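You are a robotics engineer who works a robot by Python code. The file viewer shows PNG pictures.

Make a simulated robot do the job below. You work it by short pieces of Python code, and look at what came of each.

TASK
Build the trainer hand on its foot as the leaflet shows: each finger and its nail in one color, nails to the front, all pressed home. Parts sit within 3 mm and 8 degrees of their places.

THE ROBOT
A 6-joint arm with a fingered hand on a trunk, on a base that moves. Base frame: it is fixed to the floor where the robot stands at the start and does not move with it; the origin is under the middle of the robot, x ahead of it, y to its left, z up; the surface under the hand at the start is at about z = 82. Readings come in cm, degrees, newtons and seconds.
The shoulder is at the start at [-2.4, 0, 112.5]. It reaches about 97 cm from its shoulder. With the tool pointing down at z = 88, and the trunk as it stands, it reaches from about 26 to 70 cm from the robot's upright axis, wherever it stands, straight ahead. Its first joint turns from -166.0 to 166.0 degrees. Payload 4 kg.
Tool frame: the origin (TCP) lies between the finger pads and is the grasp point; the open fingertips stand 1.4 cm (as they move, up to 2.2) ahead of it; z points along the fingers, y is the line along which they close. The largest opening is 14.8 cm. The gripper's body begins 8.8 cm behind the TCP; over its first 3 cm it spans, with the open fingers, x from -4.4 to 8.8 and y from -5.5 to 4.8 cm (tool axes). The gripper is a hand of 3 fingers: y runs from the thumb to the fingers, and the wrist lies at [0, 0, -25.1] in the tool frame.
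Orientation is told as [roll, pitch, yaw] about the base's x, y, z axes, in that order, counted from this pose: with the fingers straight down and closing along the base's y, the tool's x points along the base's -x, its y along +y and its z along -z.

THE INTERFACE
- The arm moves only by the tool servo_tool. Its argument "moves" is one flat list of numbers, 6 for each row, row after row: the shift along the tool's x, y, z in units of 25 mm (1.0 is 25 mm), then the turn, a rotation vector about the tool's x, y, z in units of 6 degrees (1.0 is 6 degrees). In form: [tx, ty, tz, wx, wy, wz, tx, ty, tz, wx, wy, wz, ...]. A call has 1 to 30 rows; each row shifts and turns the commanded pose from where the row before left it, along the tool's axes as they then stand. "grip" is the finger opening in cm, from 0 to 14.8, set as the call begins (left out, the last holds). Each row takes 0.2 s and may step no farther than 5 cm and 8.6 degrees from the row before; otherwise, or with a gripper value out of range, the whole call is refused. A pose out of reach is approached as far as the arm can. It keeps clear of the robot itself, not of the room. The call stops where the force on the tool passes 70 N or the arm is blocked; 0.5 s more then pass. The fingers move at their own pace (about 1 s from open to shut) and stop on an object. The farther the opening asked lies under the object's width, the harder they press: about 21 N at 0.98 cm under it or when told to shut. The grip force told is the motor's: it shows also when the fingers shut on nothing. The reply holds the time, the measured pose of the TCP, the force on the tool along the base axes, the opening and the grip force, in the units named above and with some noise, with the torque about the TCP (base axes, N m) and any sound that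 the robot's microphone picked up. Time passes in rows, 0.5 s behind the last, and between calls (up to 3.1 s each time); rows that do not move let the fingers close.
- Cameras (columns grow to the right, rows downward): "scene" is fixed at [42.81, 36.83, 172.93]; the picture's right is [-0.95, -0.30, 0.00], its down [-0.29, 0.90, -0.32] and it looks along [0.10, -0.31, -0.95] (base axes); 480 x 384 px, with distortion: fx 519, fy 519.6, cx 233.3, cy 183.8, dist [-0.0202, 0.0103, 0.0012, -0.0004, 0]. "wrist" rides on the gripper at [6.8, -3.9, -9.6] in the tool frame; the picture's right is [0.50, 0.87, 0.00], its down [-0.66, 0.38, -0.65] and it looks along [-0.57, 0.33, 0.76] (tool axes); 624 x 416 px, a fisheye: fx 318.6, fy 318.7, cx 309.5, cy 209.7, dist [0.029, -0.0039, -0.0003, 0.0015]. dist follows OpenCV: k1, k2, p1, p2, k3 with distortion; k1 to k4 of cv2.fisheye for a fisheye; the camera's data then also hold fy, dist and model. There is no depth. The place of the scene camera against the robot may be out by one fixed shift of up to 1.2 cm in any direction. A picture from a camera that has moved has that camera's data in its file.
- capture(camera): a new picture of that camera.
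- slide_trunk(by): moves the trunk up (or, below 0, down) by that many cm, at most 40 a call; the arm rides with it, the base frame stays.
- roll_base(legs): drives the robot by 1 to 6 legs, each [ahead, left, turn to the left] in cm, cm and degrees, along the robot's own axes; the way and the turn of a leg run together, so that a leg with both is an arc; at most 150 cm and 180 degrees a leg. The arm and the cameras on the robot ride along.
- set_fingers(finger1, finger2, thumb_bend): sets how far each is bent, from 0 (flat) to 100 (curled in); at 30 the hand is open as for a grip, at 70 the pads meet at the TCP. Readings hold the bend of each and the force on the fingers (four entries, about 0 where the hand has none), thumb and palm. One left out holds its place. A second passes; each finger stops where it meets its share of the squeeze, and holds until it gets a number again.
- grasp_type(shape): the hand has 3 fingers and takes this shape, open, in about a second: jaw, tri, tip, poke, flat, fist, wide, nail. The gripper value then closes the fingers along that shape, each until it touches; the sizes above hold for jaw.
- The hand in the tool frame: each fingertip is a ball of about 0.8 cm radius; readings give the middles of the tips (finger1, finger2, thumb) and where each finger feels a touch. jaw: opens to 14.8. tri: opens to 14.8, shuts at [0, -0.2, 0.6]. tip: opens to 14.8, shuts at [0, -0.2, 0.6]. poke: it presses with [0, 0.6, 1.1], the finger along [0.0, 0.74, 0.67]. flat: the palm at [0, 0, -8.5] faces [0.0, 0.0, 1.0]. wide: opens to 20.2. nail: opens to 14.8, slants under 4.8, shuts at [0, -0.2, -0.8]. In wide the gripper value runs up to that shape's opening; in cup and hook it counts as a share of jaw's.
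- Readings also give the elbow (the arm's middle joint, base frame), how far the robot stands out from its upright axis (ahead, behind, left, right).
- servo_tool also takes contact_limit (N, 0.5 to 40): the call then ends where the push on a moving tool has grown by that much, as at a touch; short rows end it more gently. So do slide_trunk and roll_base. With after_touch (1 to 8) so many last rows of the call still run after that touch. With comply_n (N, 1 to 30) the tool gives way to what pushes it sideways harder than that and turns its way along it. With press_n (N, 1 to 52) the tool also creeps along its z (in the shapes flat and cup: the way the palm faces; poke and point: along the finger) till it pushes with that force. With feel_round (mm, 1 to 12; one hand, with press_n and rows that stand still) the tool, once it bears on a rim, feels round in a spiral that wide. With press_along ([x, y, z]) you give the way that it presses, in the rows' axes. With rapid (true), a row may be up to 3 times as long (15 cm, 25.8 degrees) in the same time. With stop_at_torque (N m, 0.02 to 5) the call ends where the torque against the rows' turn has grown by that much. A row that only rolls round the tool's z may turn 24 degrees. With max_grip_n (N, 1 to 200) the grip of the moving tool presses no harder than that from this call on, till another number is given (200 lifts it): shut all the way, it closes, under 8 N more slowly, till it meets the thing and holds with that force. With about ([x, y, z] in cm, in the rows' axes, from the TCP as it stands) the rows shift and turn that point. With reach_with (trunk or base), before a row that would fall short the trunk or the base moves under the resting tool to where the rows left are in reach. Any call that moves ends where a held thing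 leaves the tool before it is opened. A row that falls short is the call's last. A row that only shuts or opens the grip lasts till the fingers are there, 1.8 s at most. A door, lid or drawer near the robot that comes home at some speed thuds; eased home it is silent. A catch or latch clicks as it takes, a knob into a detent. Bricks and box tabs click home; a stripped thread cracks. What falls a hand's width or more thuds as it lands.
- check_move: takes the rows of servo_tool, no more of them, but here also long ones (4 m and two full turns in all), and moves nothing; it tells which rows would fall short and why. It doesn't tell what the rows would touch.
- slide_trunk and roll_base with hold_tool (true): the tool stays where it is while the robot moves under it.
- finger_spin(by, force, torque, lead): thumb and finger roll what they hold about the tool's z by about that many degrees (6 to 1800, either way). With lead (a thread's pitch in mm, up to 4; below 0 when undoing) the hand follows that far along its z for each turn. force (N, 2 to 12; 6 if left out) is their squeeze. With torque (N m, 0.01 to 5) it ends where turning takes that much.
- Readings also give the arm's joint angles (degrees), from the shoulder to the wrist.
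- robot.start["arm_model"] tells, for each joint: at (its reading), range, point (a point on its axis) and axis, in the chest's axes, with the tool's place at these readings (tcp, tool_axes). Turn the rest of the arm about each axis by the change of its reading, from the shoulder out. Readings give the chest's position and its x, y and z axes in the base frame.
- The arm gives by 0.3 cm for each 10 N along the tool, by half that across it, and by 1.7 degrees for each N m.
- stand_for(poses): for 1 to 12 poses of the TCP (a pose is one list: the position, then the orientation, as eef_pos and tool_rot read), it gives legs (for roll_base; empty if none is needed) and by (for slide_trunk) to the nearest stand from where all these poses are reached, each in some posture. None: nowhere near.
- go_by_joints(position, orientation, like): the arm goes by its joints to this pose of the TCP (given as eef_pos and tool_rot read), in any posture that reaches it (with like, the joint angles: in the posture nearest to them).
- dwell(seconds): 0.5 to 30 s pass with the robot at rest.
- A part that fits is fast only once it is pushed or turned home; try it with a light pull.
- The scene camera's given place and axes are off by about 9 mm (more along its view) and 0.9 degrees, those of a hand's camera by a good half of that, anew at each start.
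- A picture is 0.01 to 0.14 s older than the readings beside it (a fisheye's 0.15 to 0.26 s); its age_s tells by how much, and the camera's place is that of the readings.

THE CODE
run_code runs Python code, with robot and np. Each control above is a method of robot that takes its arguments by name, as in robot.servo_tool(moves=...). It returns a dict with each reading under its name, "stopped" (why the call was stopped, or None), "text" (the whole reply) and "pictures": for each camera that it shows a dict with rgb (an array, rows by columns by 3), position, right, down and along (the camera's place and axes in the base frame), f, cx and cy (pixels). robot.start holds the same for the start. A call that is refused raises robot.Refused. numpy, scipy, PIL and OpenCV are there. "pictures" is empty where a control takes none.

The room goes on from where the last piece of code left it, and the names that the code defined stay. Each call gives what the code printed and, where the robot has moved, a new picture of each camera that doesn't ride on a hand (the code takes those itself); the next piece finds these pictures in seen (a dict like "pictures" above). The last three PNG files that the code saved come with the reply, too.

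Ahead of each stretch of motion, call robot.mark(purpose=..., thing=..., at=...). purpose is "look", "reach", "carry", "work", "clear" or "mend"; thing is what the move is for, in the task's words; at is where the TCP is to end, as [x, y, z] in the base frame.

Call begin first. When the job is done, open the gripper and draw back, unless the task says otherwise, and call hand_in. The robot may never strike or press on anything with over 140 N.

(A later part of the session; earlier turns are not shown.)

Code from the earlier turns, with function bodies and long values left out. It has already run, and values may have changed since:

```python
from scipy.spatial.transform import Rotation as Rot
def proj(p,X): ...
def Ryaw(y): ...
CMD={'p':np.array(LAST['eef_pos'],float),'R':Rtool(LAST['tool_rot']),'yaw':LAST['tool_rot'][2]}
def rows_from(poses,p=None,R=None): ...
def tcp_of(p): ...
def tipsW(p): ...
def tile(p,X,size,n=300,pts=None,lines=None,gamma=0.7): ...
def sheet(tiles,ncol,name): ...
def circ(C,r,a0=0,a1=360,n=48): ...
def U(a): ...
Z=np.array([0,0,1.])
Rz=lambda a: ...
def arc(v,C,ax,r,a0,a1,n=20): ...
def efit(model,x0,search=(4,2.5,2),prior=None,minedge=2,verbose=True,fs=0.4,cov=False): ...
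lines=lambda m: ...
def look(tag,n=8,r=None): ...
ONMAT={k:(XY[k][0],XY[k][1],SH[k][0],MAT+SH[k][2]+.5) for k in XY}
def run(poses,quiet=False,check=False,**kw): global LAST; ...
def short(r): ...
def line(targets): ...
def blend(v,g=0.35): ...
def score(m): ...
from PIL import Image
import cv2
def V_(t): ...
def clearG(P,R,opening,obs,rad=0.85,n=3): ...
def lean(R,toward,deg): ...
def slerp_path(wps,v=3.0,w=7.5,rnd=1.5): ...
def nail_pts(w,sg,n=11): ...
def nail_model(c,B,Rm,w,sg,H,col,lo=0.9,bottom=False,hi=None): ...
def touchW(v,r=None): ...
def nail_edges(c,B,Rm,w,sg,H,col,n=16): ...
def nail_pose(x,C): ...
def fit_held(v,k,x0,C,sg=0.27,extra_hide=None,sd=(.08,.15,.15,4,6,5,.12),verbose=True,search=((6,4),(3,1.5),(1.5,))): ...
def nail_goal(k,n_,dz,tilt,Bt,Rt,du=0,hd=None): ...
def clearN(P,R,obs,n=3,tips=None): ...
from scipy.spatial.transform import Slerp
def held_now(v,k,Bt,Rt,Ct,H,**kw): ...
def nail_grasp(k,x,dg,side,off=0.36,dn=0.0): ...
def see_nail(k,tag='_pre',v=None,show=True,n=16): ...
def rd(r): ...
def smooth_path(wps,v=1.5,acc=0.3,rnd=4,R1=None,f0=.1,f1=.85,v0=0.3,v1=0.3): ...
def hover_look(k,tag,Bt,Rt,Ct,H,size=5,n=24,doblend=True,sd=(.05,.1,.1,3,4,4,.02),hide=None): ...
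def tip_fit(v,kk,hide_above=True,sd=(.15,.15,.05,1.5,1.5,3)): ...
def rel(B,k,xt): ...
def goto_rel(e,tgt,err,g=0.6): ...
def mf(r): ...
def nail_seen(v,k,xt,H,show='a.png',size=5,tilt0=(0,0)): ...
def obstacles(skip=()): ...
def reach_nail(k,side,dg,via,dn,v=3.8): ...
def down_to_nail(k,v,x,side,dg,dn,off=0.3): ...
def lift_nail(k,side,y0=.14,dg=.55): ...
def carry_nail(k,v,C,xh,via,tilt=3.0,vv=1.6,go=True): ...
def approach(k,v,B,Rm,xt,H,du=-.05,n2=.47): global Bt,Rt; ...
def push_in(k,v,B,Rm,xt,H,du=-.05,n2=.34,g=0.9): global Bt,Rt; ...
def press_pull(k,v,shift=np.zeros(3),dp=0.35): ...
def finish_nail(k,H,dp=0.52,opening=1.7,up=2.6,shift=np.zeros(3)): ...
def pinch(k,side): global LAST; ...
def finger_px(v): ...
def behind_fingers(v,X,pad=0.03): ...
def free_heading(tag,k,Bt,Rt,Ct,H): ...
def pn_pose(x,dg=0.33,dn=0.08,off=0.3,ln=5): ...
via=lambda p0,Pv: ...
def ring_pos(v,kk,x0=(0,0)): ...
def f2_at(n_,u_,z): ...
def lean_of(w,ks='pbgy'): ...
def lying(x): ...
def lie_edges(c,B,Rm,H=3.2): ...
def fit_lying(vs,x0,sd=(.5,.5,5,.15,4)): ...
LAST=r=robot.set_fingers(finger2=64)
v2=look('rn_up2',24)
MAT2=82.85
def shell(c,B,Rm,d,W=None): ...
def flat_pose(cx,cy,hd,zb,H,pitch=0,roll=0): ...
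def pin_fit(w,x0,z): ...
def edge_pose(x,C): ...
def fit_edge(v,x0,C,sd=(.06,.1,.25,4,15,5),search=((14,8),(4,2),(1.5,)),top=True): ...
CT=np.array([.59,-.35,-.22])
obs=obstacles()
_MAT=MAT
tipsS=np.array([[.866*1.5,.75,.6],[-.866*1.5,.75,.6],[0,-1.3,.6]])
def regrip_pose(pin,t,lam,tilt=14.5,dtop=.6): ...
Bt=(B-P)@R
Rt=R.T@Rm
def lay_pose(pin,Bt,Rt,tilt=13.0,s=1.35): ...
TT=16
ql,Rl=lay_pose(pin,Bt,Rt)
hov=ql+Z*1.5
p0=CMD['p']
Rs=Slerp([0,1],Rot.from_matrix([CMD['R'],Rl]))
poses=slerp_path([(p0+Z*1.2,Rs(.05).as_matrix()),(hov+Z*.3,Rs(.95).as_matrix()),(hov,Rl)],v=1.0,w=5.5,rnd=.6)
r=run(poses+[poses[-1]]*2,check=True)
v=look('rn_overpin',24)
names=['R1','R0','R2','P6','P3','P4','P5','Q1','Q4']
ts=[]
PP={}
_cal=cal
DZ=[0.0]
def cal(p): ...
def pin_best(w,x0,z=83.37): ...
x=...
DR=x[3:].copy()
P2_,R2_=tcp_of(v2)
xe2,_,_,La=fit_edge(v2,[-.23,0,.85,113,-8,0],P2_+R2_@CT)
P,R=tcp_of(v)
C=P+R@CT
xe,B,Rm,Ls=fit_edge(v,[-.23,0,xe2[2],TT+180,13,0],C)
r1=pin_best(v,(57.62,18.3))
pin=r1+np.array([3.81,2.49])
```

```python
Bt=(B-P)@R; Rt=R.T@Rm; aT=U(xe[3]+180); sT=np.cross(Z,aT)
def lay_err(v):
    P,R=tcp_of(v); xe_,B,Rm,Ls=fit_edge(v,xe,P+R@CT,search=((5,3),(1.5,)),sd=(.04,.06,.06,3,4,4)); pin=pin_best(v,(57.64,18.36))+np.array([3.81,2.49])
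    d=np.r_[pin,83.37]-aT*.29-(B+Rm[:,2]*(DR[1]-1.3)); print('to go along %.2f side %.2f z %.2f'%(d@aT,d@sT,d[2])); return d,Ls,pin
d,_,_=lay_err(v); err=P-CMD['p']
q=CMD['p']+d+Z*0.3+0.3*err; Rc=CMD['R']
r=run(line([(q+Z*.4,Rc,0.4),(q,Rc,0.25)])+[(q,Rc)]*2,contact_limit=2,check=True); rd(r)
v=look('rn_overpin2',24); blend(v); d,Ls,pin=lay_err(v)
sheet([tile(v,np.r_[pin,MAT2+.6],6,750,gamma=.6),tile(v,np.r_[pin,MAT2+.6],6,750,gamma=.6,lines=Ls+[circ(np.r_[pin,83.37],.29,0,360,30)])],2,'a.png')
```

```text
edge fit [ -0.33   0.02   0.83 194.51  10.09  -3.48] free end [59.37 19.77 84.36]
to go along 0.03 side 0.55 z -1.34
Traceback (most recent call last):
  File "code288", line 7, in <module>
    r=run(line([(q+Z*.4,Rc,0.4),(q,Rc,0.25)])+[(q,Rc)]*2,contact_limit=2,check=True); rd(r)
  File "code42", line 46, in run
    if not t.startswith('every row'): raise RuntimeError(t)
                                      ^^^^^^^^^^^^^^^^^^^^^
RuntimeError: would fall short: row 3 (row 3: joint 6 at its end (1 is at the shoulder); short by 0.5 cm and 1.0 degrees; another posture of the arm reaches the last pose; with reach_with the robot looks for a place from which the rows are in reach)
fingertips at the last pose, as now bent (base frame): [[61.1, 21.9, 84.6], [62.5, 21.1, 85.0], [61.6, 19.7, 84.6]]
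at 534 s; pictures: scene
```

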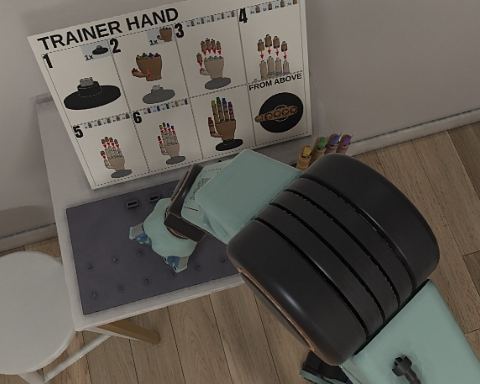

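```python
print(LAST['joint angles'])
piv=np.r_[pin,0]
for dy in (-3,-5,-7):
    Rc2=Rz(dy)@CMD['R']; q2=piv+Rz(dy)@(q-piv)
    print(dy,robot.check_move(moves=rows_from(line([(q2,Rc2,0.4),(q2-Z*.6,Rc2,.3)])))['text'][:40].replace('\n',' '))
```

```text
[25.4, 33.1, 0.0, 117.2, 70.4, 20.1, -173.4]
-3 would fall short: row 3 (row 3: joint 6 
-5 would fall short: row 3 (row 3: joint 6 
-7 would fall short: row 3 (row 3: joint 6
at 534 s; pictures: scene
```

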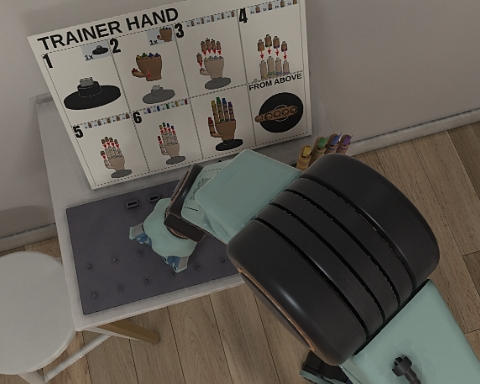

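```python
ptT=Bt+Rt[:,2]*(DR[1]-1.3); goalpt=q+CMD['R']@ptT
for roll,dl in ((4,0),(7,0),(4,2),(7,2),(0,4)):
    Rc2=lean(CMD['R']@Rot.from_euler('z',roll,degrees=True).as_matrix(),TT,dl); q2=goalpt-Rc2@ptT; Rm2=Rc2@Rt
    print(roll,dl,'heading %.1f droop %.1f roll %.1f'%(np.degrees(np.arctan2(Rm2[1,2],Rm2[0,2])),np.degrees(np.arcsin(Rm2[2,2])),np.degrees(np.arcsin(Rm2[2,1]))),robot.check_move(moves=rows_from(line([(q2,Rc2,0.4),(q2-Z*.6,Rc2,.3)])))['text'][:40].replace('\n',' '))
```

```text
4 0 heading 10.7 droop 10.4 roll -1.3 would fall short: row 5 (row 5: joint 6 
7 0 heading 7.7 droop 10.2 roll -0.2 every row is in reach fingertips at the 
4 2 heading 10.7 droop 8.4 roll -1.5 every row is in reach fingertips at the 
7 2 heading 7.8 droop 8.3 roll -0.5 every row is in reach fingertips at the 
0 4 heading 14.7 droop 6.5 roll -2.9 every row is in reach fingertips at the
at 534 s; pictures: scene
```

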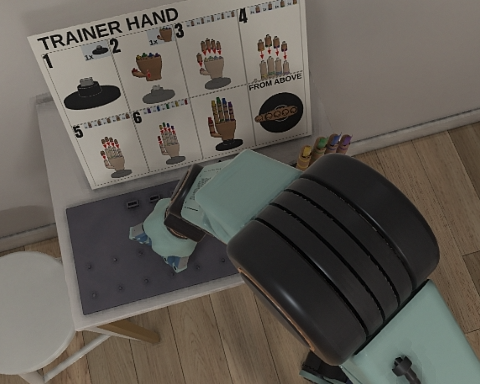

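```python
Rc=lean(CMD['R']@Rot.from_euler('z',5.5,degrees=True).as_matrix(),TT,1.5); Rm2=Rc@Rt; TT=np.degrees(np.arctan2(Rm2[1,2],Rm2[0,2])); print(TT)
aT0=aT.copy(); aT=U(TT); sT=np.cross(Z,aT); q=goalpt-(aT-aT0)*.29-Rc@ptT
xe[3]=TT+180; xe[4]=8.8; xe[5]=-1
r=run(line([(q+Z*.4,Rc,0.4),(q,Rc,0.25)])+[(q,Rc)]*2,contact_limit=2,check=True); rd(r); print(r['joint angles'])
v=look('rn_overpin2',24); blend(v); d,Ls,pin=lay_err(v)
sheet([tile(v,np.r_[pin,MAT2+.6],6,750,gamma=.6),tile(v,np.r_[pin,MAT2+.6],6,750,gamma=.6,lines=Ls+[circ(np.r_[pin,83.37],.29,0,360,30)])],2,'a.png')
```

```text
9.252170620758521
t 536.6 [62.15, 20.9, 83.94] [12.2, -17.2, -19.8] F [0.1, 0.2, 0.1] open 0.71 ff [3.6, 0.1, 3.5]  | mean force: [-0.02, -0.26, -0.18] | touch: [[0.84, 0.11, -0.22], -, [0.42, -0.88, -0.1]]
t 536.6 bend [73.0, 74.0, 61.0] ff [3.6, 0.1, 3.5] tips [[1.03, 0.66, -0.84], [-0.61, 0.35, -0.78], [-0.06, -1.28, -0.79]] touch [[0.84, 0.11, -0.22], -, [0.42, -0.88, -0.1]] [-0.02, -0.26, -0.18] None
[24.5, 34.3, 0.0, 117.2, 71.3, 18.5, -168.0]
pose err [-0.02 -0.13 -0.06] [ 0.16 -0.16  0.24]
edge fit [ -0.32   0.02   0.84 187.94   9.03   4.54] free end [59.1  20.43 83.3 ]
to go along 0.32 side -0.15 z -0.25
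at 537 s; pictures: scene, a.png
```

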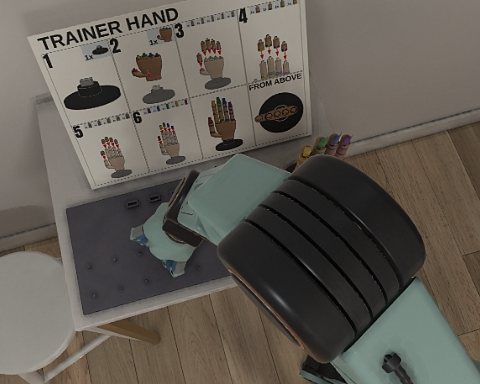

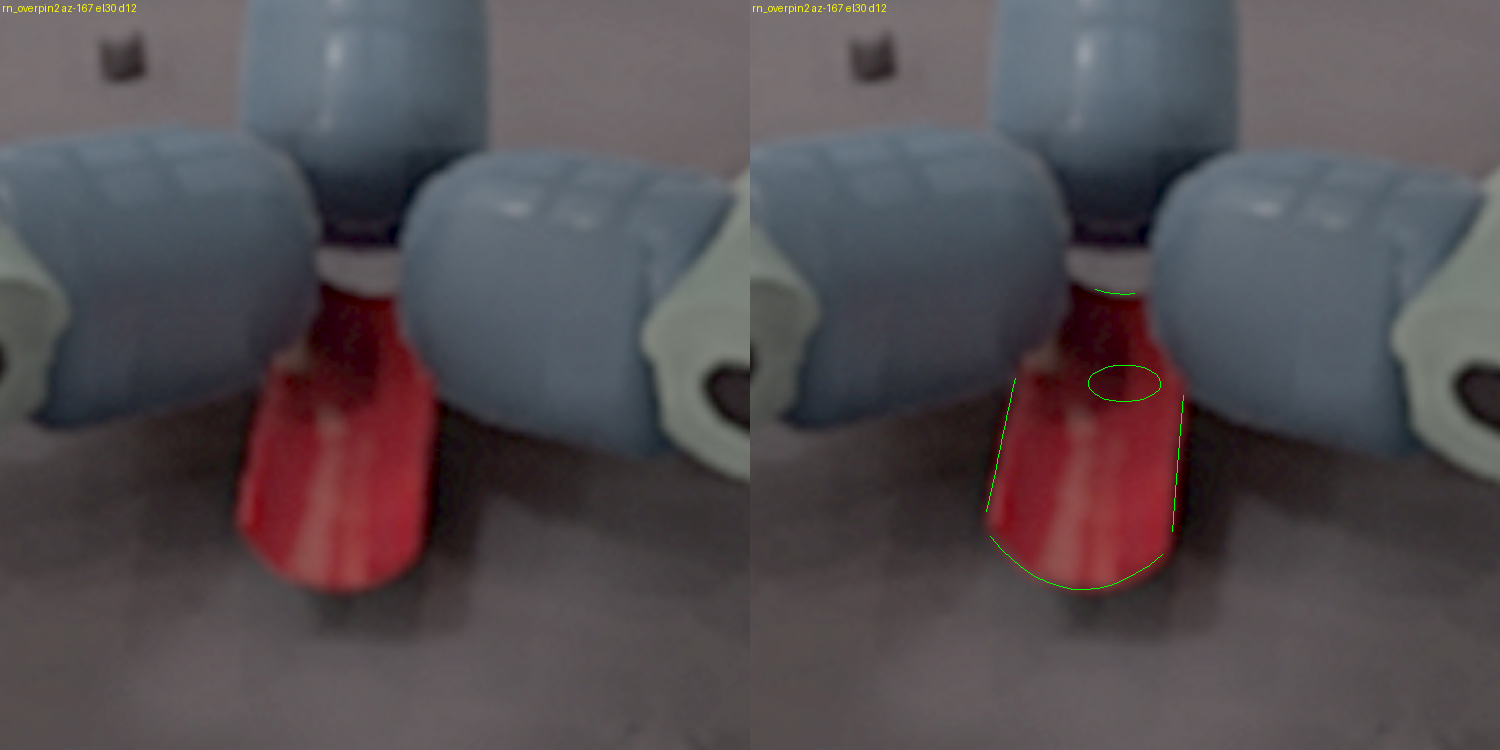

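```python
print(pin)
q1=CMD['p']+aT*0.15+sT*d.dot(sT)*.9-Z*.05; q2=q1-Z*0.42
r=run(line([(q1,Rc,0.2),(q2,Rc,0.09)])+[(q2,Rc)]*2,contact_limit=1.2,check=True); rd(r)
v=look('rn_onpin',24); print(tcp_of(v)[0],CMD['p']); d,Ls,pin=lay_err(v); print(pin)
sheet([tile(v,np.r_[pin,MAT2+.6],6,750,gamma=.6),tile(v,np.r_[pin,MAT2+.6],6,750,gamma=.6,lines=Ls+[circ(np.r_[pin,83.37],.29,0,360,30)])],2,'a.png')
```

```text
[61.68 20.65]
t 538.7 [62.2, 20.86, 83.61] [12.2, -17.2, -19.7] F [0.2, -0.3, 0.7] open 0.68 ff [3.9, 0.0, 3.8] STOP stopped in row 8: the force on the tool changed by as much a | touch: [[0.85, 0.09, -0.32], -, [0.44, -0.89, -0.07]]
t 538.7 bend [73.0, 74.0, 61.0] ff [3.9, 0.0, 3.8] tips [[0.95, 0.74, -0.91], [-0.61, 0.35, -0.78], [-0.06, -1.28, -0.79]] touch [[0.85, 0.09, -0.32], -, [0.44, -0.89, -0.07]] None stopped in row 8: the force on the tool changed by as much as was asked; the commanded pose now lies on the row's line, as far along as the tool got
[62.31 20.86 83.68] [62.33 20.89 83.68]
edge fit [ -0.25  -0.01   0.89 189.86   2.07   6.91] free end [59.24 20.33 83.3 ]
to go along -0.11 side -0.01 z -0.01
[61.39 20.69]
at 539 s; pictures: scene, a.png
```

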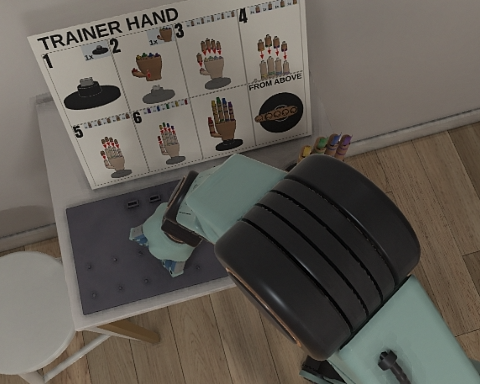

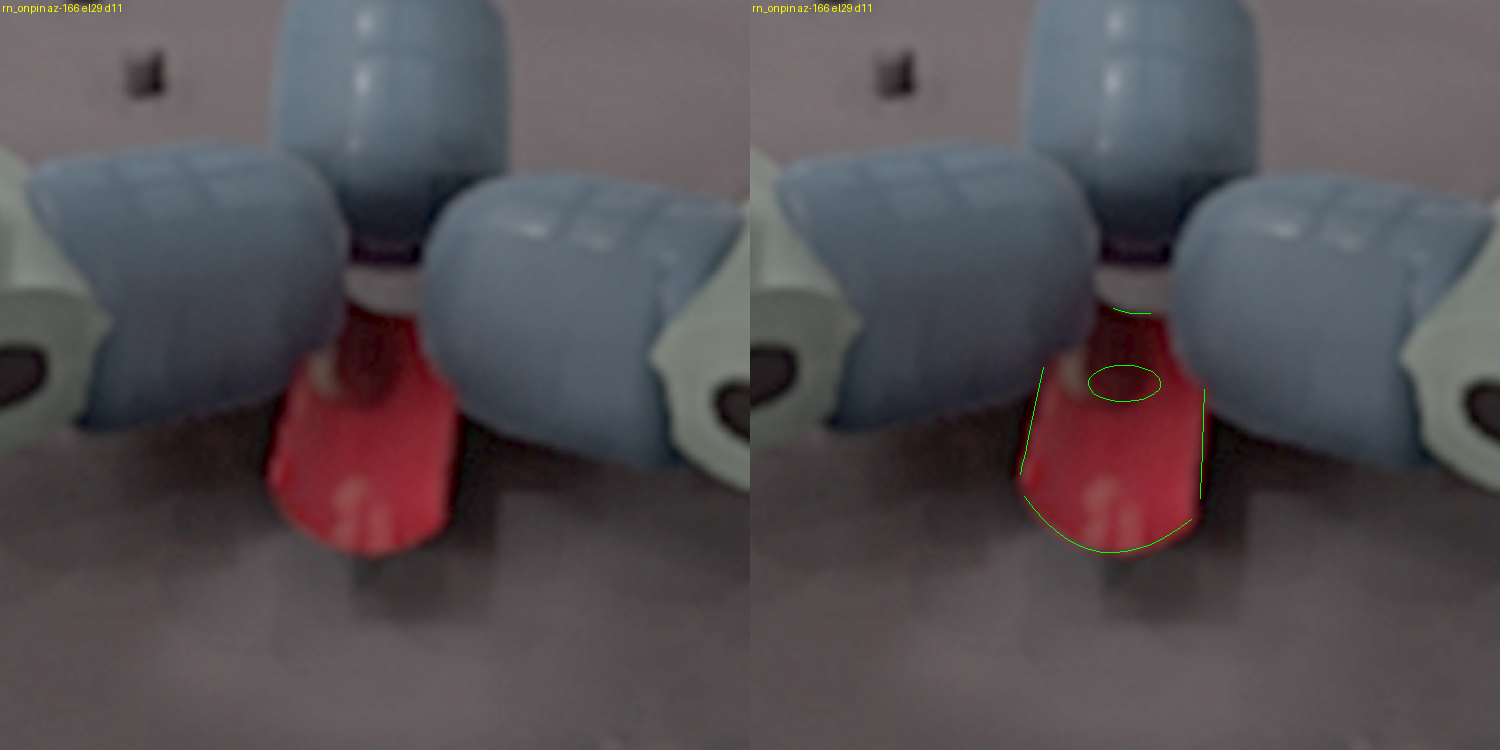

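```python
q=CMD['p']+Z*0.05
r=run([(q,Rc)]*3,grip=2.2); rd(r); print(r['shape'])
va=look('rn_laid0',12)
sheet([tile(va,np.r_[pin,MAT2+.6],6,750,gamma=.6)],1,'a.png')
```

```text
t 540.2 [62.44, 21.02, 83.85] [12.1, -17.2, -19.8] F [-0.4, 0.6, 0.5] open 2.17 ff [0.0, 0.1, 0.0]  | mean force: [0.27, 0.37, 0.14]
t 540.2 bend [70.0, 69.0, 57.0] ff [0.0, 0.1, 0.0] tips [[1.57, 0.97, -0.74], [-1.72, 0.97, -0.84], [-0.03, -1.97, -0.79]] touch None [0.27, 0.37, 0.14] None
nail
at 540 s; pictures: scene, a.png
```

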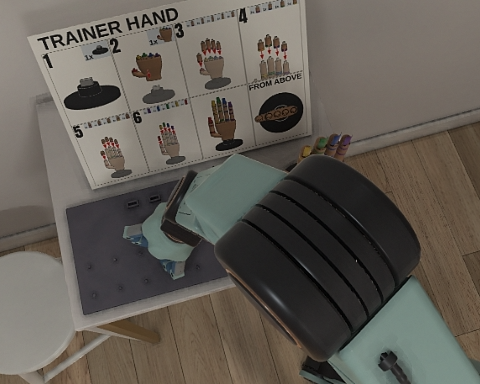

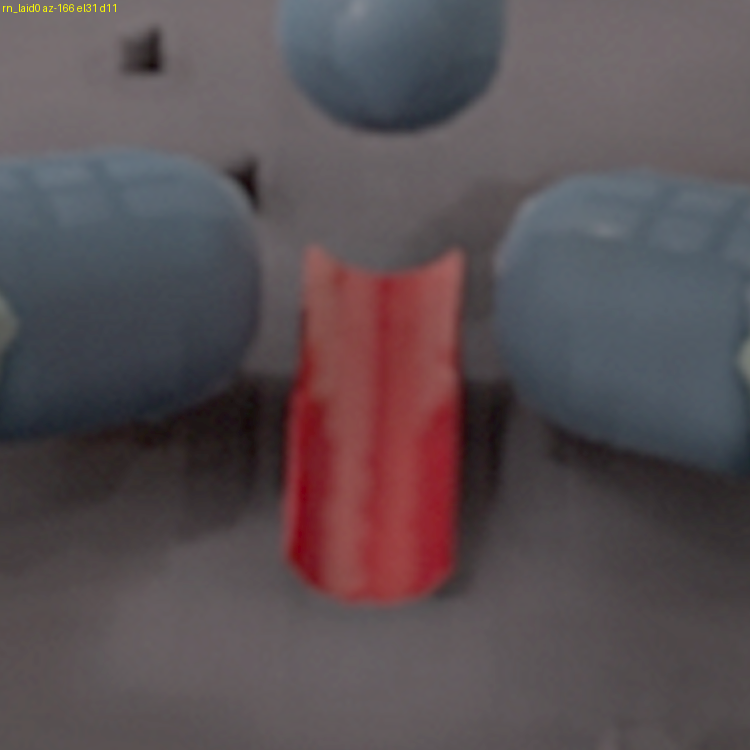

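```python
def prop_pose(x):
    """x: lower end x,y, heading to the top end, tilt, roll"""
    _,Rm=edge_pose([0,0,0,x[2]+180,x[3],x[4]],np.zeros(3)); return np.r_[x[:2],MAT2+.02],Rm
def fit_prop(vs,x0,sd=(.4,.4,4,3,6)):
    x0=np.array(x0,float); x=x0.copy(); cs=[cal(w) for w in vs]
    for sr in ((9,5),(3,1.5)):
        W=[[it[4]*(~behind_fingers(w,it[1],.05)) for it in shell(c,*prop_pose(x),DR)] for w,c in zip(vs,cs)]
        M=lambda x:[it for c,Wc in zip(cs,W) for it in shell(c,*prop_pose(x),DR,Wc)]
        x=efit(M,x,search=sr,prior=lambda x:(x-x0)/np.array(sd)*.6,minedge=1.2,verbose=False)
    print('prop',x); return x
xp=fit_prop([va],[59.25,20.35,9.5,14,0]); Bp,Rp_=prop_pose(xp); print('top',Bp+Rp_[:,2]*DR[1])
sheet([tile(va,np.r_[pin,MAT2+.6],6,750,gamma=.6,lines=lines(shell(cal(va),Bp,Rp_,DR)))],1,'a.png')
def long_grip(xp,lam,dtop=.62,dx=-.27,r=1.48):
    Bp,Rm=prop_pose(xp); Cc=Bp+Rm@[dx,0,DR[1]-dtop]; Rg=lean(Ryaw(xp[2]-90),xp[2],lam)
    return Cc-Rg@np.array([0,r/2,.6]),Rg,Cc
MAT=MAT2; o={k:w for k,w in obs.items() if k!='R0'}
tips20=np.array([[.866*1.9,.95,.6],[-.866*1.9,.95,.6],[0,-1.9,.6]])
for lam in (45,50,55):
    q,Rg,Cc=long_grip(xp,lam); print(lam,q,Cc,clearN(q,Rg,o,4,tips=tipsS),clearN(q,Rg,o,2,tips=tips20),robot.check_move(moves=rows_from([(np.r_[pin,89],Ryaw(-50)),(q,Rg)]))['text'][:30])
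MAT=_MAT
```

```text
prop [59.29 20.24 11.39 16.97  2.5 ]
top [62.39 20.87 83.83]
45 [61.63 20.7  84.86] [61.73 20.72 83.91] [('mat', 0.25), ('R2', 1.31), ('ynh', 1.82), ('P4', 2.6)] [('mat', 0.11), ('R2', 1.28)] every row is in reach
fingerti
50 [61.71 20.72 84.86] [61.73 20.72 83.91] [('mat', 0.25), ('R2', 1.08), ('ynh', 1.43), ('P4', 2.47)] [('mat', 0.1), ('R2', 1.07)] every row is in reach
fingerti
55 [61.8  20.74 84.86] [61.73 20.72 83.91] [('mat', 0.25), ('R2', 0.85), ('ynh', 1.07), ('P6', 2.08)] [('mat', 0.09), ('R2', 0.86)] every row is in reach
fingerti
at 540 s; pictures: scene, a.png
```

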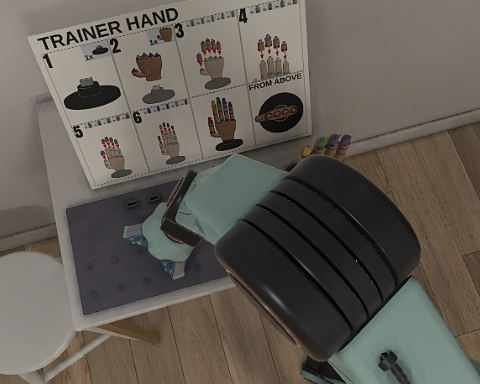

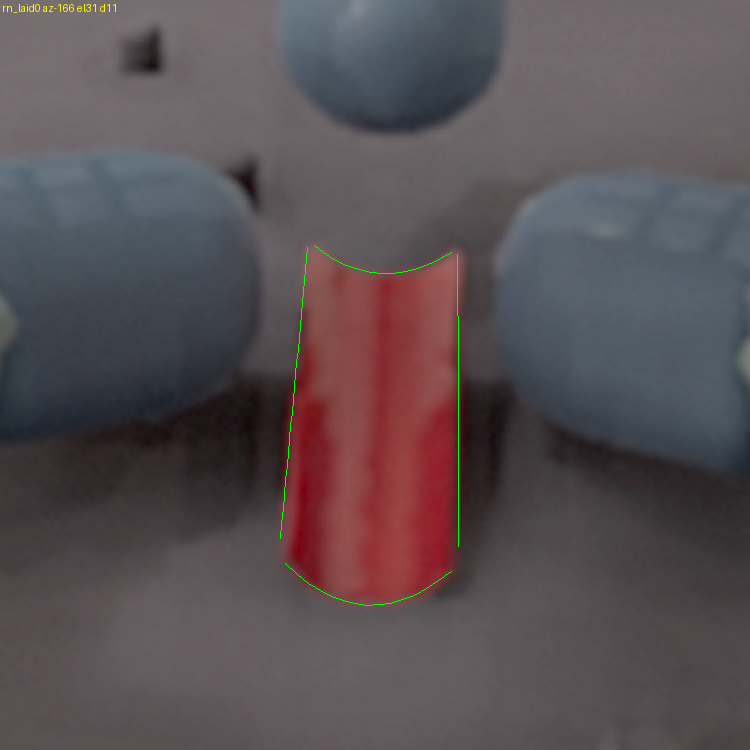

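```python
q,Rg,Cc=long_grip(xp,54); p0=CMD['p']; Rs=Slerp([0,1],Rot.from_matrix([CMD['R'],Rg]))
mid=np.r_[pin,91.0]; Rmid=Rs(.45).as_matrix()
ps=slerp_path([(p0+Z*2.2,Rs(.03).as_matrix()),(mid,Rmid)],v=2.5,w=8,rnd=1.2)
o2=dict(obs); o2['rl']=(61,20.6,1.7,84.2); print(len(ps),[clearG(a,b,2.2,o2,n=1)[0] for a,b in ps][1:5],clearG(mid,Rmid,14.8,o2))
robot.mark(purpose='mend',thing='red nail',at=q.tolist())
r=run(ps,check=True,max_grip_n=20)
LAST=r=robot.grasp_type(shape='jaw'); short(r)
pre=q+Z*2.0
ps=slerp_path([(pre+Z*2.5,Rs(.85).as_matrix()),(pre,Rg)],v=1.5,w=7,rnd=1.0); print(len(ps),[clearG(a,b,op,o2,n=1)[0] for (a,b),op in zip(ps,[14.8,13,10,7,4]+[2.1]*20)])
vb=look('rn_prop',12); xp=fit_prop([va,vb],xp); sheet([tile(vb,np.r_[pin,MAT2+.6],6,750,gamma=.6,lines=lines(shell(cal(vb),*prop_pose(xp),DR)))],1,'a.png')
```

```text
7 [('rl', 0.52), ('rl', 1.44), ('rl', 2.45), ('rl', 3.45)] [('ynh', 5.09), ('mat', 5.29), ('P3', 5.88)]
t 542.0 [61.35, 20.75, 91.2] [-15.6, -0.6, -44.0] F [-0.8, -0.7, 0.7] open 2.17 ff [0.0, 0.1, 0.0]  | 
t 542.9 [61.33, 20.76, 91.18] [-15.5, -0.6, -44.0] F [1.0, 0.8, 0.1] open 14.47 ff [0.0, 0.1, 0.0]  | 
8 [('ynh', 4.14), ('ynh', 3.76), ('mat', 3.92), ('rl', 3.73), ('rl', 3.15), ('rl', 2.59), ('rl', 1.49), ('rl', 0.76)]
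prop [59.28 20.24 11.45 17.1   2.06]
at 543 s; pictures: scene, a.png
```

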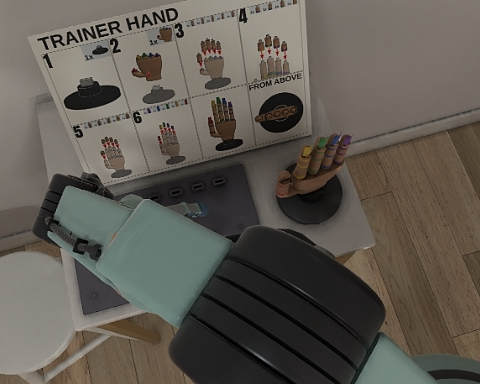

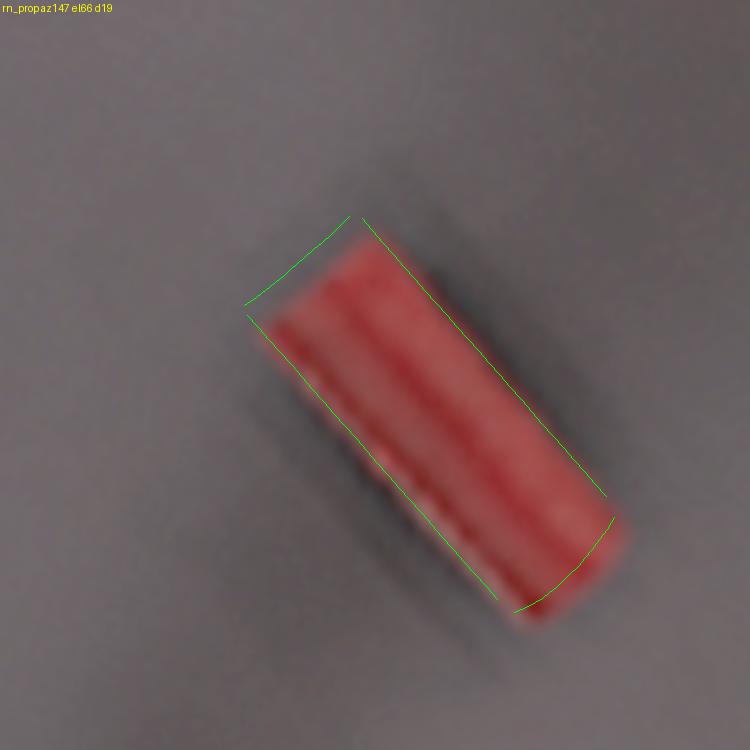

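```python
xp=fit_prop([vb],xp,sd=(.4,.4,3,1,3)); q,Rg,Cc=long_grip(xp,54); pre=q+Z*1.8
ps=slerp_path([(pre+Z*2.5,Rs(.85).as_matrix()),(pre,Rg)],v=1.5,w=7,rnd=1.0)
r=run(ps+[ps[-1]]*2,grip=2.1,check=True); rd(r); print(r['joint angles'])
v=look('rn_prop2',24); blend(v); xp2=fit_prop([v],xp,sd=(.4,.4,3,1.5,3)); P,R=tcp_of(v)
Image.fromarray(v['rgb']).resize((1248,832),Image.BICUBIC).save('b.png')
sheet([tile(v,np.r_[pin,MAT2+.6],6,750,gamma=.6),tile(v,np.r_[pin,MAT2+.6],6,750,gamma=.6,lines=lines(shell(cal(v),*prop_pose(xp2),DR)))],2,'a.png')
```

```text
prop [59.06 20.18 12.51 17.06  1.85]
t 545.3 [61.52, 20.62, 86.59] [-53.9, -0.1, -77.7] F [-1.1, -0.4, 0.4] open 2.56 ff [0.0, 0.1, 0.0]  | mean force: [0.22, -0.1, -0.2]
t 545.3 bend [69.0, 69.0, 62.0] ff [0.0, 0.1, 0.0] tips [[1.06, 0.65, 0.29], [-1.03, 0.57, 0.3], [-0.01, -2.13, 0.4]] touch None [0.22, -0.1, -0.2] None
[8.1, 68.1, 0.0, 49.2, -19.7, 105.2, -21.0]
pose err [ 0.07 -0.07  0.04] [-0.11  0.07  0.26]
prop [59.14 20.09 15.13 16.65  2.77]
at 545 s; pictures: scene, b.png, a.png
```

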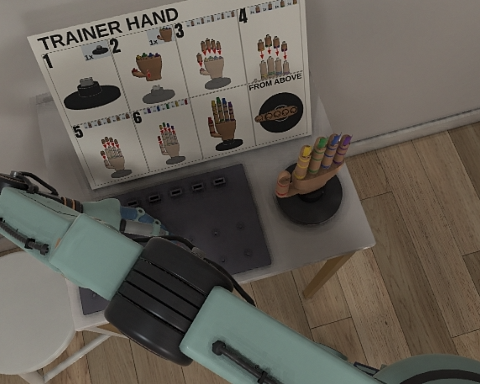

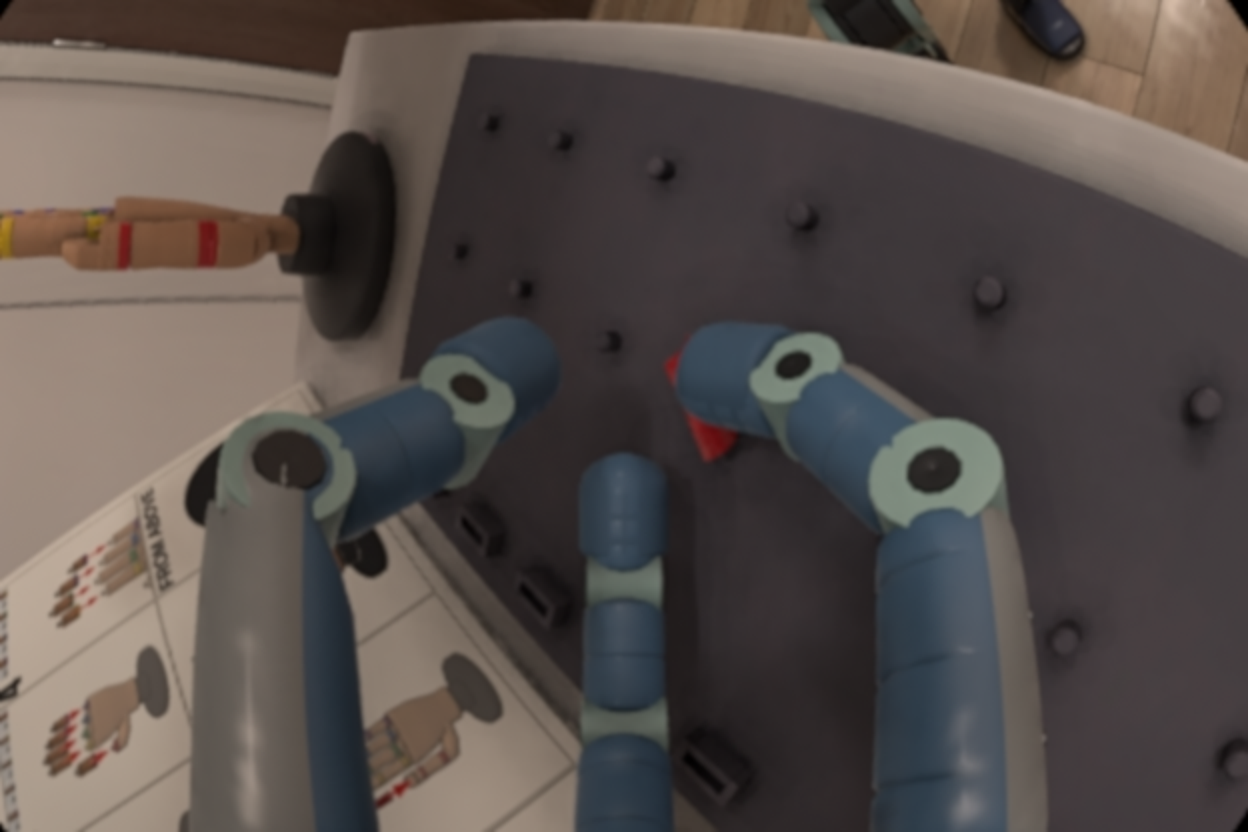

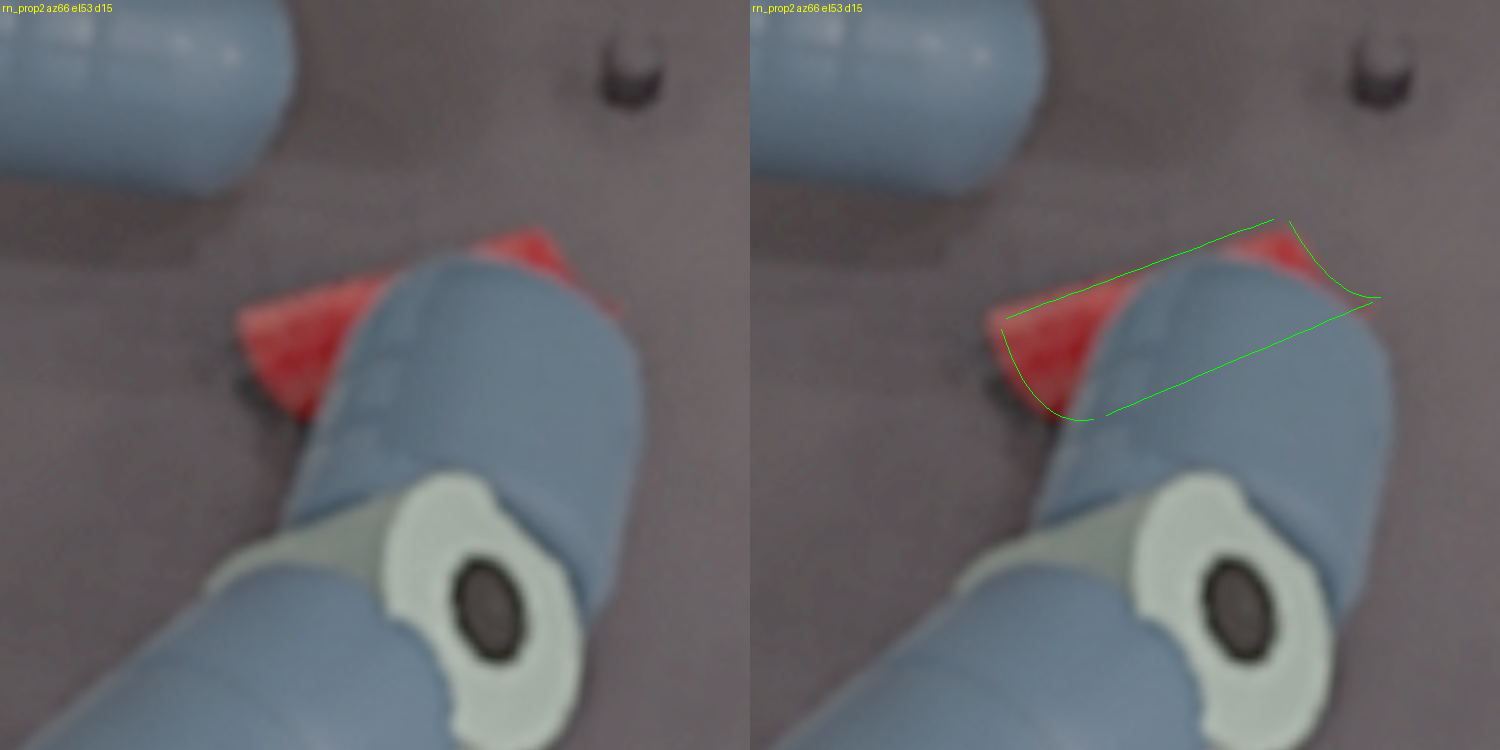

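```python
LAST=r=robot.dwell(seconds=0.5); rd(r); print(r['opening'])
v=look('rn_prop3',24); P,R=tcp_of(v)
r1=pin_best(v,(57.64,18.25)); pin=r1+np.array([3.81,2.49]); print('pin',pin)
def finger_px(v):
    if 'fpx' not in v:
        a=cv2.GaussianBlur(v['rgb'].astype(np.float32),(0,0),.6); R_,G_,B_=a[...,0],a[...,1],a[...,2]
        f=((B_>R_*1.04)&(G_>R_*1.0)&(G_>B_*0.74)&(G_<B_*1.02)&(R_>B_*.52)).astype(np.uint8); f=cv2.morphologyEx(f,cv2.MORPH_OPEN,np.ones((5,5),np.uint8))
        v['fpx']=cv2.dilate(f,np.ones((3,3),np.uint8))
    return v['fpx']
def behind_fingers(v,X,pad=0.03):
    uv=np.round(proj(cal(v),np.atleast_2d(X))).astype(int)
    return finger_px(v)[np.clip(uv[:,1],0,415),np.clip(uv[:,0],0,623)]>0
xp2=fit_prop([v],[59.0,20.2,12,12,0],sd=(.4,.4,3,8,5)); Bp,Rp_=prop_pose(xp2); print('top',Bp+Rp_[:,2]*DR[1],'rim at s from top',DR[1]-((np.r_[pin,83.37]-U(xp2[2])*.29-Bp)@Rp_[:,2]))
sheet([tile(v,np.r_[pin,MAT2+.6],6,750,gamma=.6),tile(v,np.r_[pin,MAT2+.6],6,750,gamma=.6,lines=lines(shell(cal(v),Bp,Rp_,DR))+[circ(np.r_[pin,83.37],.29,0,360,30),circ(np.r_[pin,82.87],.29,0,360,30)])],2,'a.png')
```

```text
t 545.8 bend [65.0, 65.0, 65.0] ff [0.1, 0.0, 0.0] tips [[1.57, 0.82, 0.53], [-1.58, 0.9, 0.61], [0.01, -1.77, 0.6]] touch None [-0.46, 0.0, -0.28] None
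2.06
pin [61.52 20.66]
prop [59.13 20.19 14.19 15.94  2.68]
top [62.21 20.97 83.78] rim at s from top 1.1048350918364083
at 546 s; pictures: scene, a.png
```

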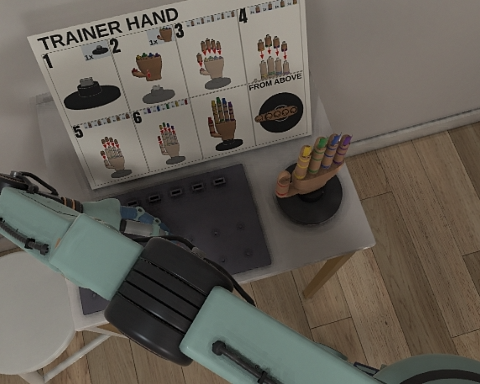

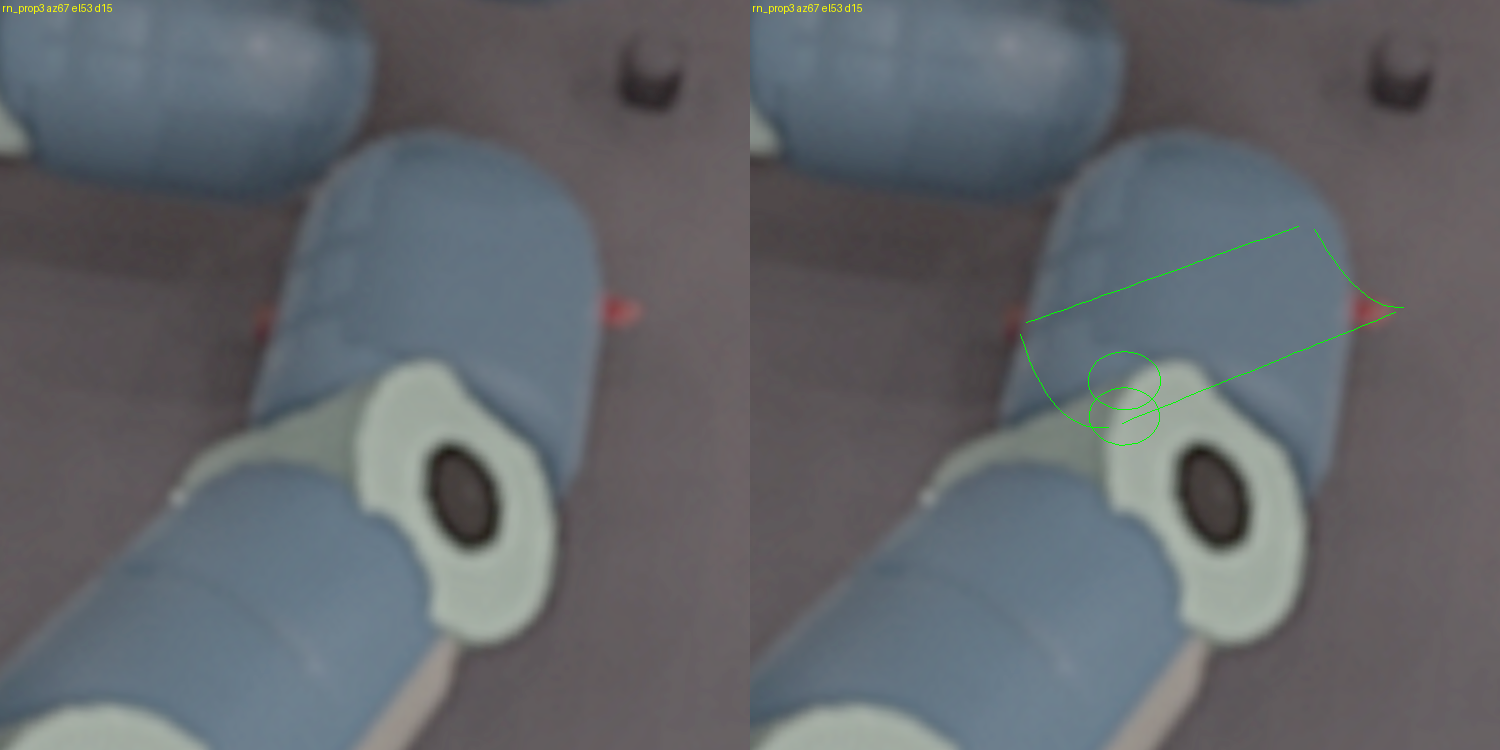

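```python
vc=V_('rn_prop2'); ts=[]
for w in (va,vb,vc): w.pop('fpx',None)
for w in (vb,vc):
    x_=fit_prop([w],[59.1,20.2,12,14,0],sd=(.4,.4,3,8,5)); Bp,Rp_=prop_pose(x_); r1=pin_best(w,(57.64,18.25)); pn_=r1+np.array([3.81,2.49])
    print(w['tag'],'pin',pn_,'top',Bp+Rp_[:,2]*DR[1],'rim at s',DR[1]-((np.r_[pn_,83.37]-U(x_[2])*.29-Bp)@Rp_[:,2]))
    ts+=[tile(w,np.r_[pin,MAT2+.6],5,600,gamma=.6,lines=lines(shell(cal(w),Bp,Rp_,DR))+[circ(np.r_[pn_,83.37],.29,0,360,30),circ(np.r_[pn_,82.87],.29,0,360,30),circ(np.r_[r1,83.37],.29,0,360,30)])]
xj=fit_prop([va,vb,vc],[59.1,20.2,12,14,0],sd=(.4,.4,3,8,5))
ts+=[tile(vc,np.r_[pin,MAT2+.6],5,600,gamma=.6)]
sheet(ts,3,'a.png')
```

```text
prop [59.12 20.16 10.57  9.02  0.03]
rn_prop pin [61.37 20.69] top [62.32 20.76 83.39] rim at s 1.2248885811999366
prop [59.14 20.1  12.38 14.87  4.32]
rn_prop2 pin [61.52 20.65] top [62.25 20.79 83.72] rim at s 1.093431184263892
prop [59.2  20.23 11.17 17.12  2.43]
at 546 s; pictures: a.png
```

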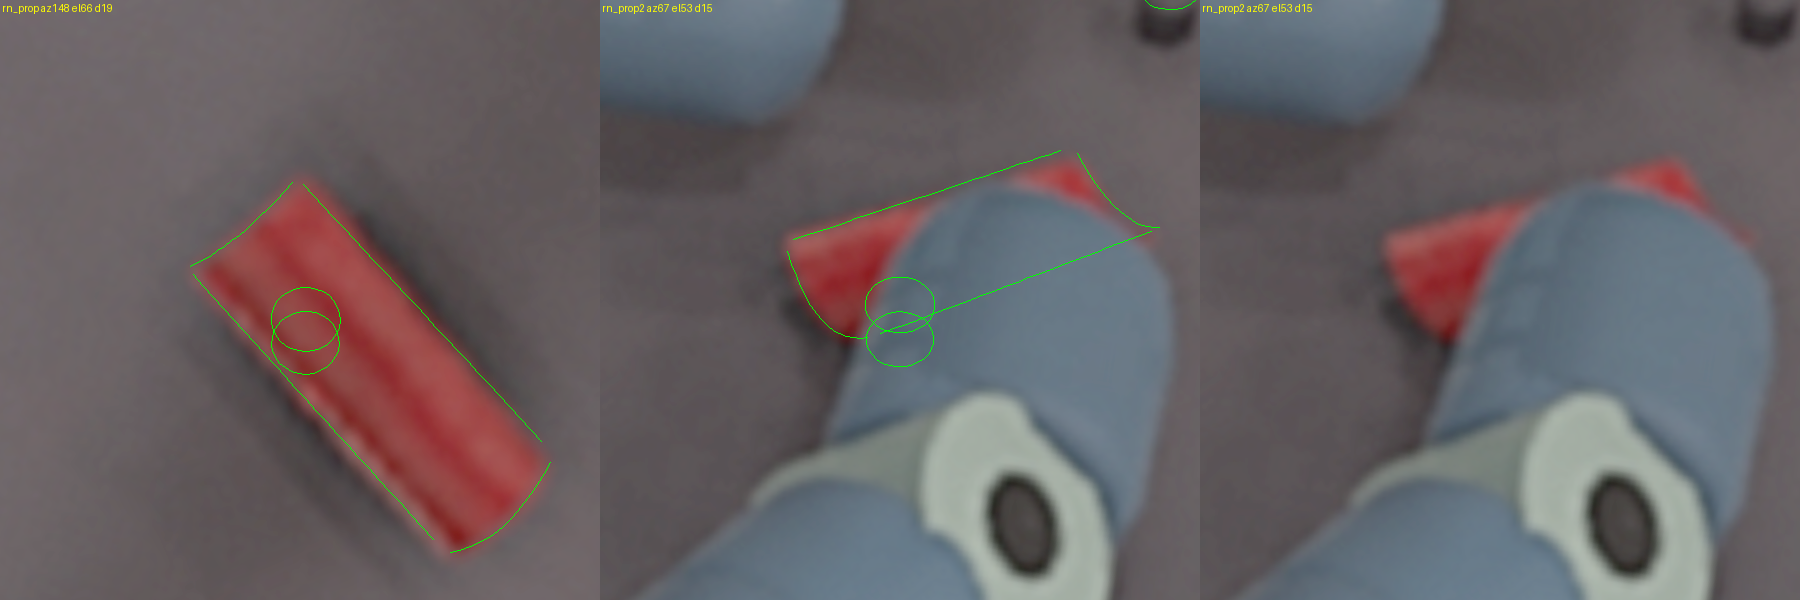

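```python
xp=np.array([59.14,20.14,11.8,14.8,0]); q,Rg,Cc=long_grip(xp,54,dtop=.6,dx=-.29,r=1.48); P,R=tcp_of(v); err=P-CMD['p']
t1=q+Z*0.85-0.6*err
r=run(line([(t1,Rg,0.35)])+[(t1,Rg)]*3,grip=2.45,max_grip_n=4,contact_limit=2); rd(r)
def prop_look(tag):
    v=look(tag,24); P,R=tcp_of(v); x_=fit_prop([v],xp,sd=(.3,.3,1.5,1.0,3)); Bp,Rm=prop_pose(x_); T=tipsW(v); L=(T-Bp)@Rm
    print('tips in nail frame (x convex, y side, from top)',np.c_[L[:,:2],DR[1]-L[:,2]],'z',T[:,2]-MAT2)
    sheet([tile(v,np.r_[pin,MAT2+.9],6,750,gamma=.6),tile(v,np.r_[pin,MAT2+.9],6,750,gamma=.6,lines=lines(shell(cal(v),Bp,Rm,DR)))],2,'a.png'); return v,x_
v,x_=prop_look('rn_prop4'); blend(v)
```

```text
t 547.3 [61.58, 20.84, 85.61] [-53.9, -0.2, -78.2] F [-0.8, 0.0, -0.3] open 2.47 ff [0.0, 0.1, 0.0]  | mean force: [0.07, 0.3, 0.09]
t 547.3 bend [63.0, 63.0, 64.0] ff [0.0, 0.1, 0.0] tips [[1.85, 0.94, 0.61], [-1.81, 1.0, 0.65], [0.05, -2.01, 0.59]] touch None [0.07, 0.3, 0.09] None
prop [59.19 20.27 10.88 16.38  2.81]
tips in nail frame (x convex, y side, from top) [[-0.73  1.99  0.39]
 [-0.84 -1.67  0.35]
 [-3.6   0.31  1.33]] z [1.64 1.58 4.04]
pose err [ 0.01  0.15 -0.01] [-0.1  -0.09  0.16]
at 547 s; pictures: scene, a.png
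```

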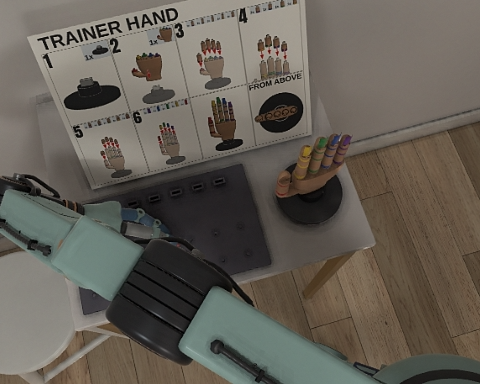

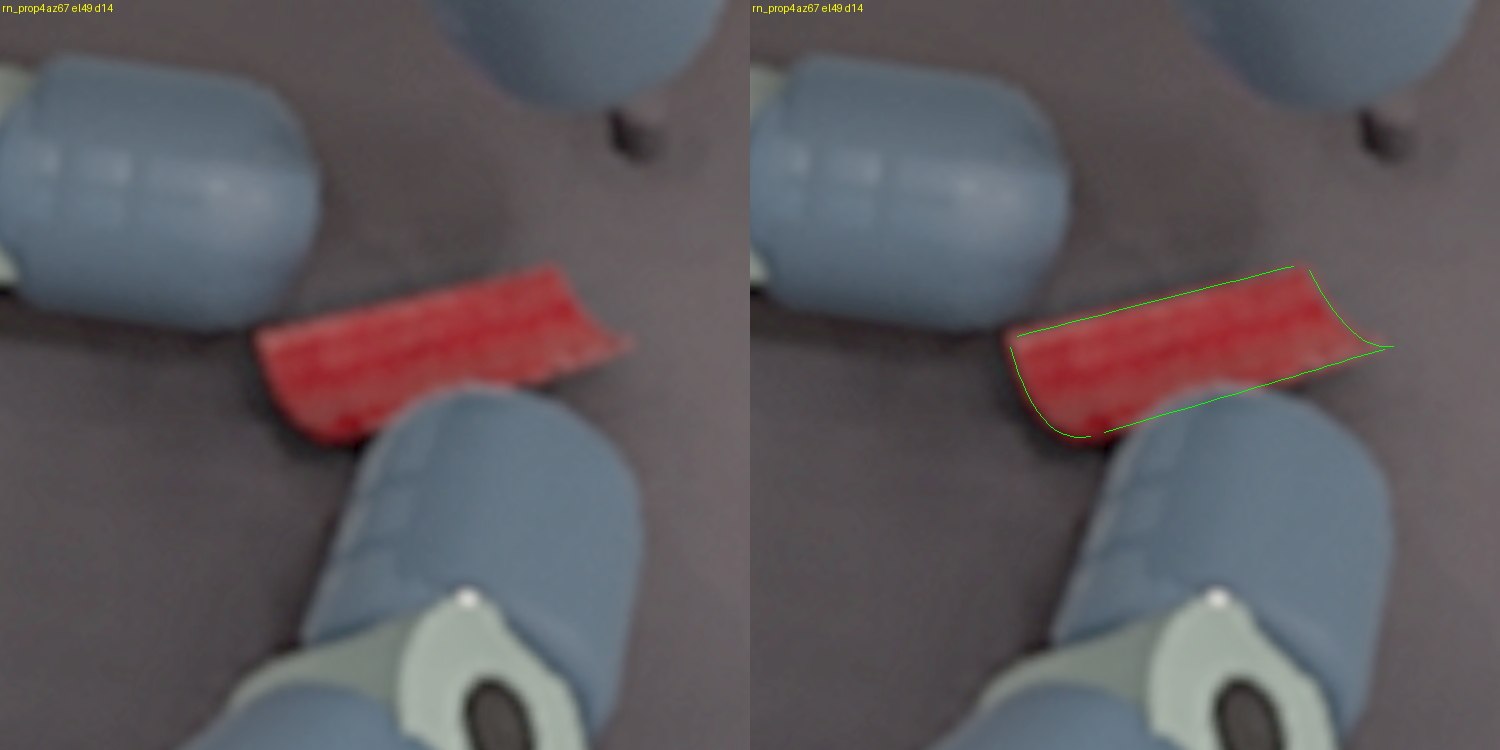

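```python
xp=x_.copy(); xp[4]=1.5; xp[3]=15.8; q,Rg,Cc=long_grip(np.r_[x_[:4],1.5],54,dtop=.62,dx=-.28,r=1.48); P,R=tcp_of(v); err=P-CMD['p']; print(q-P,err)
t1=q-0.7*err
r=run(line([(t1+Z*.4,Rg,0.3),(t1,Rg,0.2)])+[(t1,Rg)]*2,contact_limit=2); rd(r)
v,x_=prop_look('rn_prop5')
```

```text
[ 0.03 -0.11 -0.77] [ 0.01  0.1  -0.01]
t 548.7 [61.68, 20.77, 84.9] [-53.8, -0.2, -79.2] F [0.2, -0.2, 0.0] open 2.47 ff [0.1, 0.0, 0.1]  | mean force: [-0.11, 0.14, -0.34]
t 548.7 bend [63.0, 63.0, 64.0] ff [0.1, 0.0, 0.1] tips [[1.85, 0.94, 0.61], [-1.81, 1.0, 0.65], [0.05, -2.01, 0.59]] touch None [-0.11, 0.14, -0.34] None
prop [59.19 20.3  10.5  16.36  2.73]
tips in nail frame (x convex, y side, from top) [[-0.07  1.81  0.61]
 [-0.18 -1.85  0.6 ]
 [-2.94  0.14  1.57]] z [0.93 0.87 3.33]
at 549 s; pictures: scene, a.png
```

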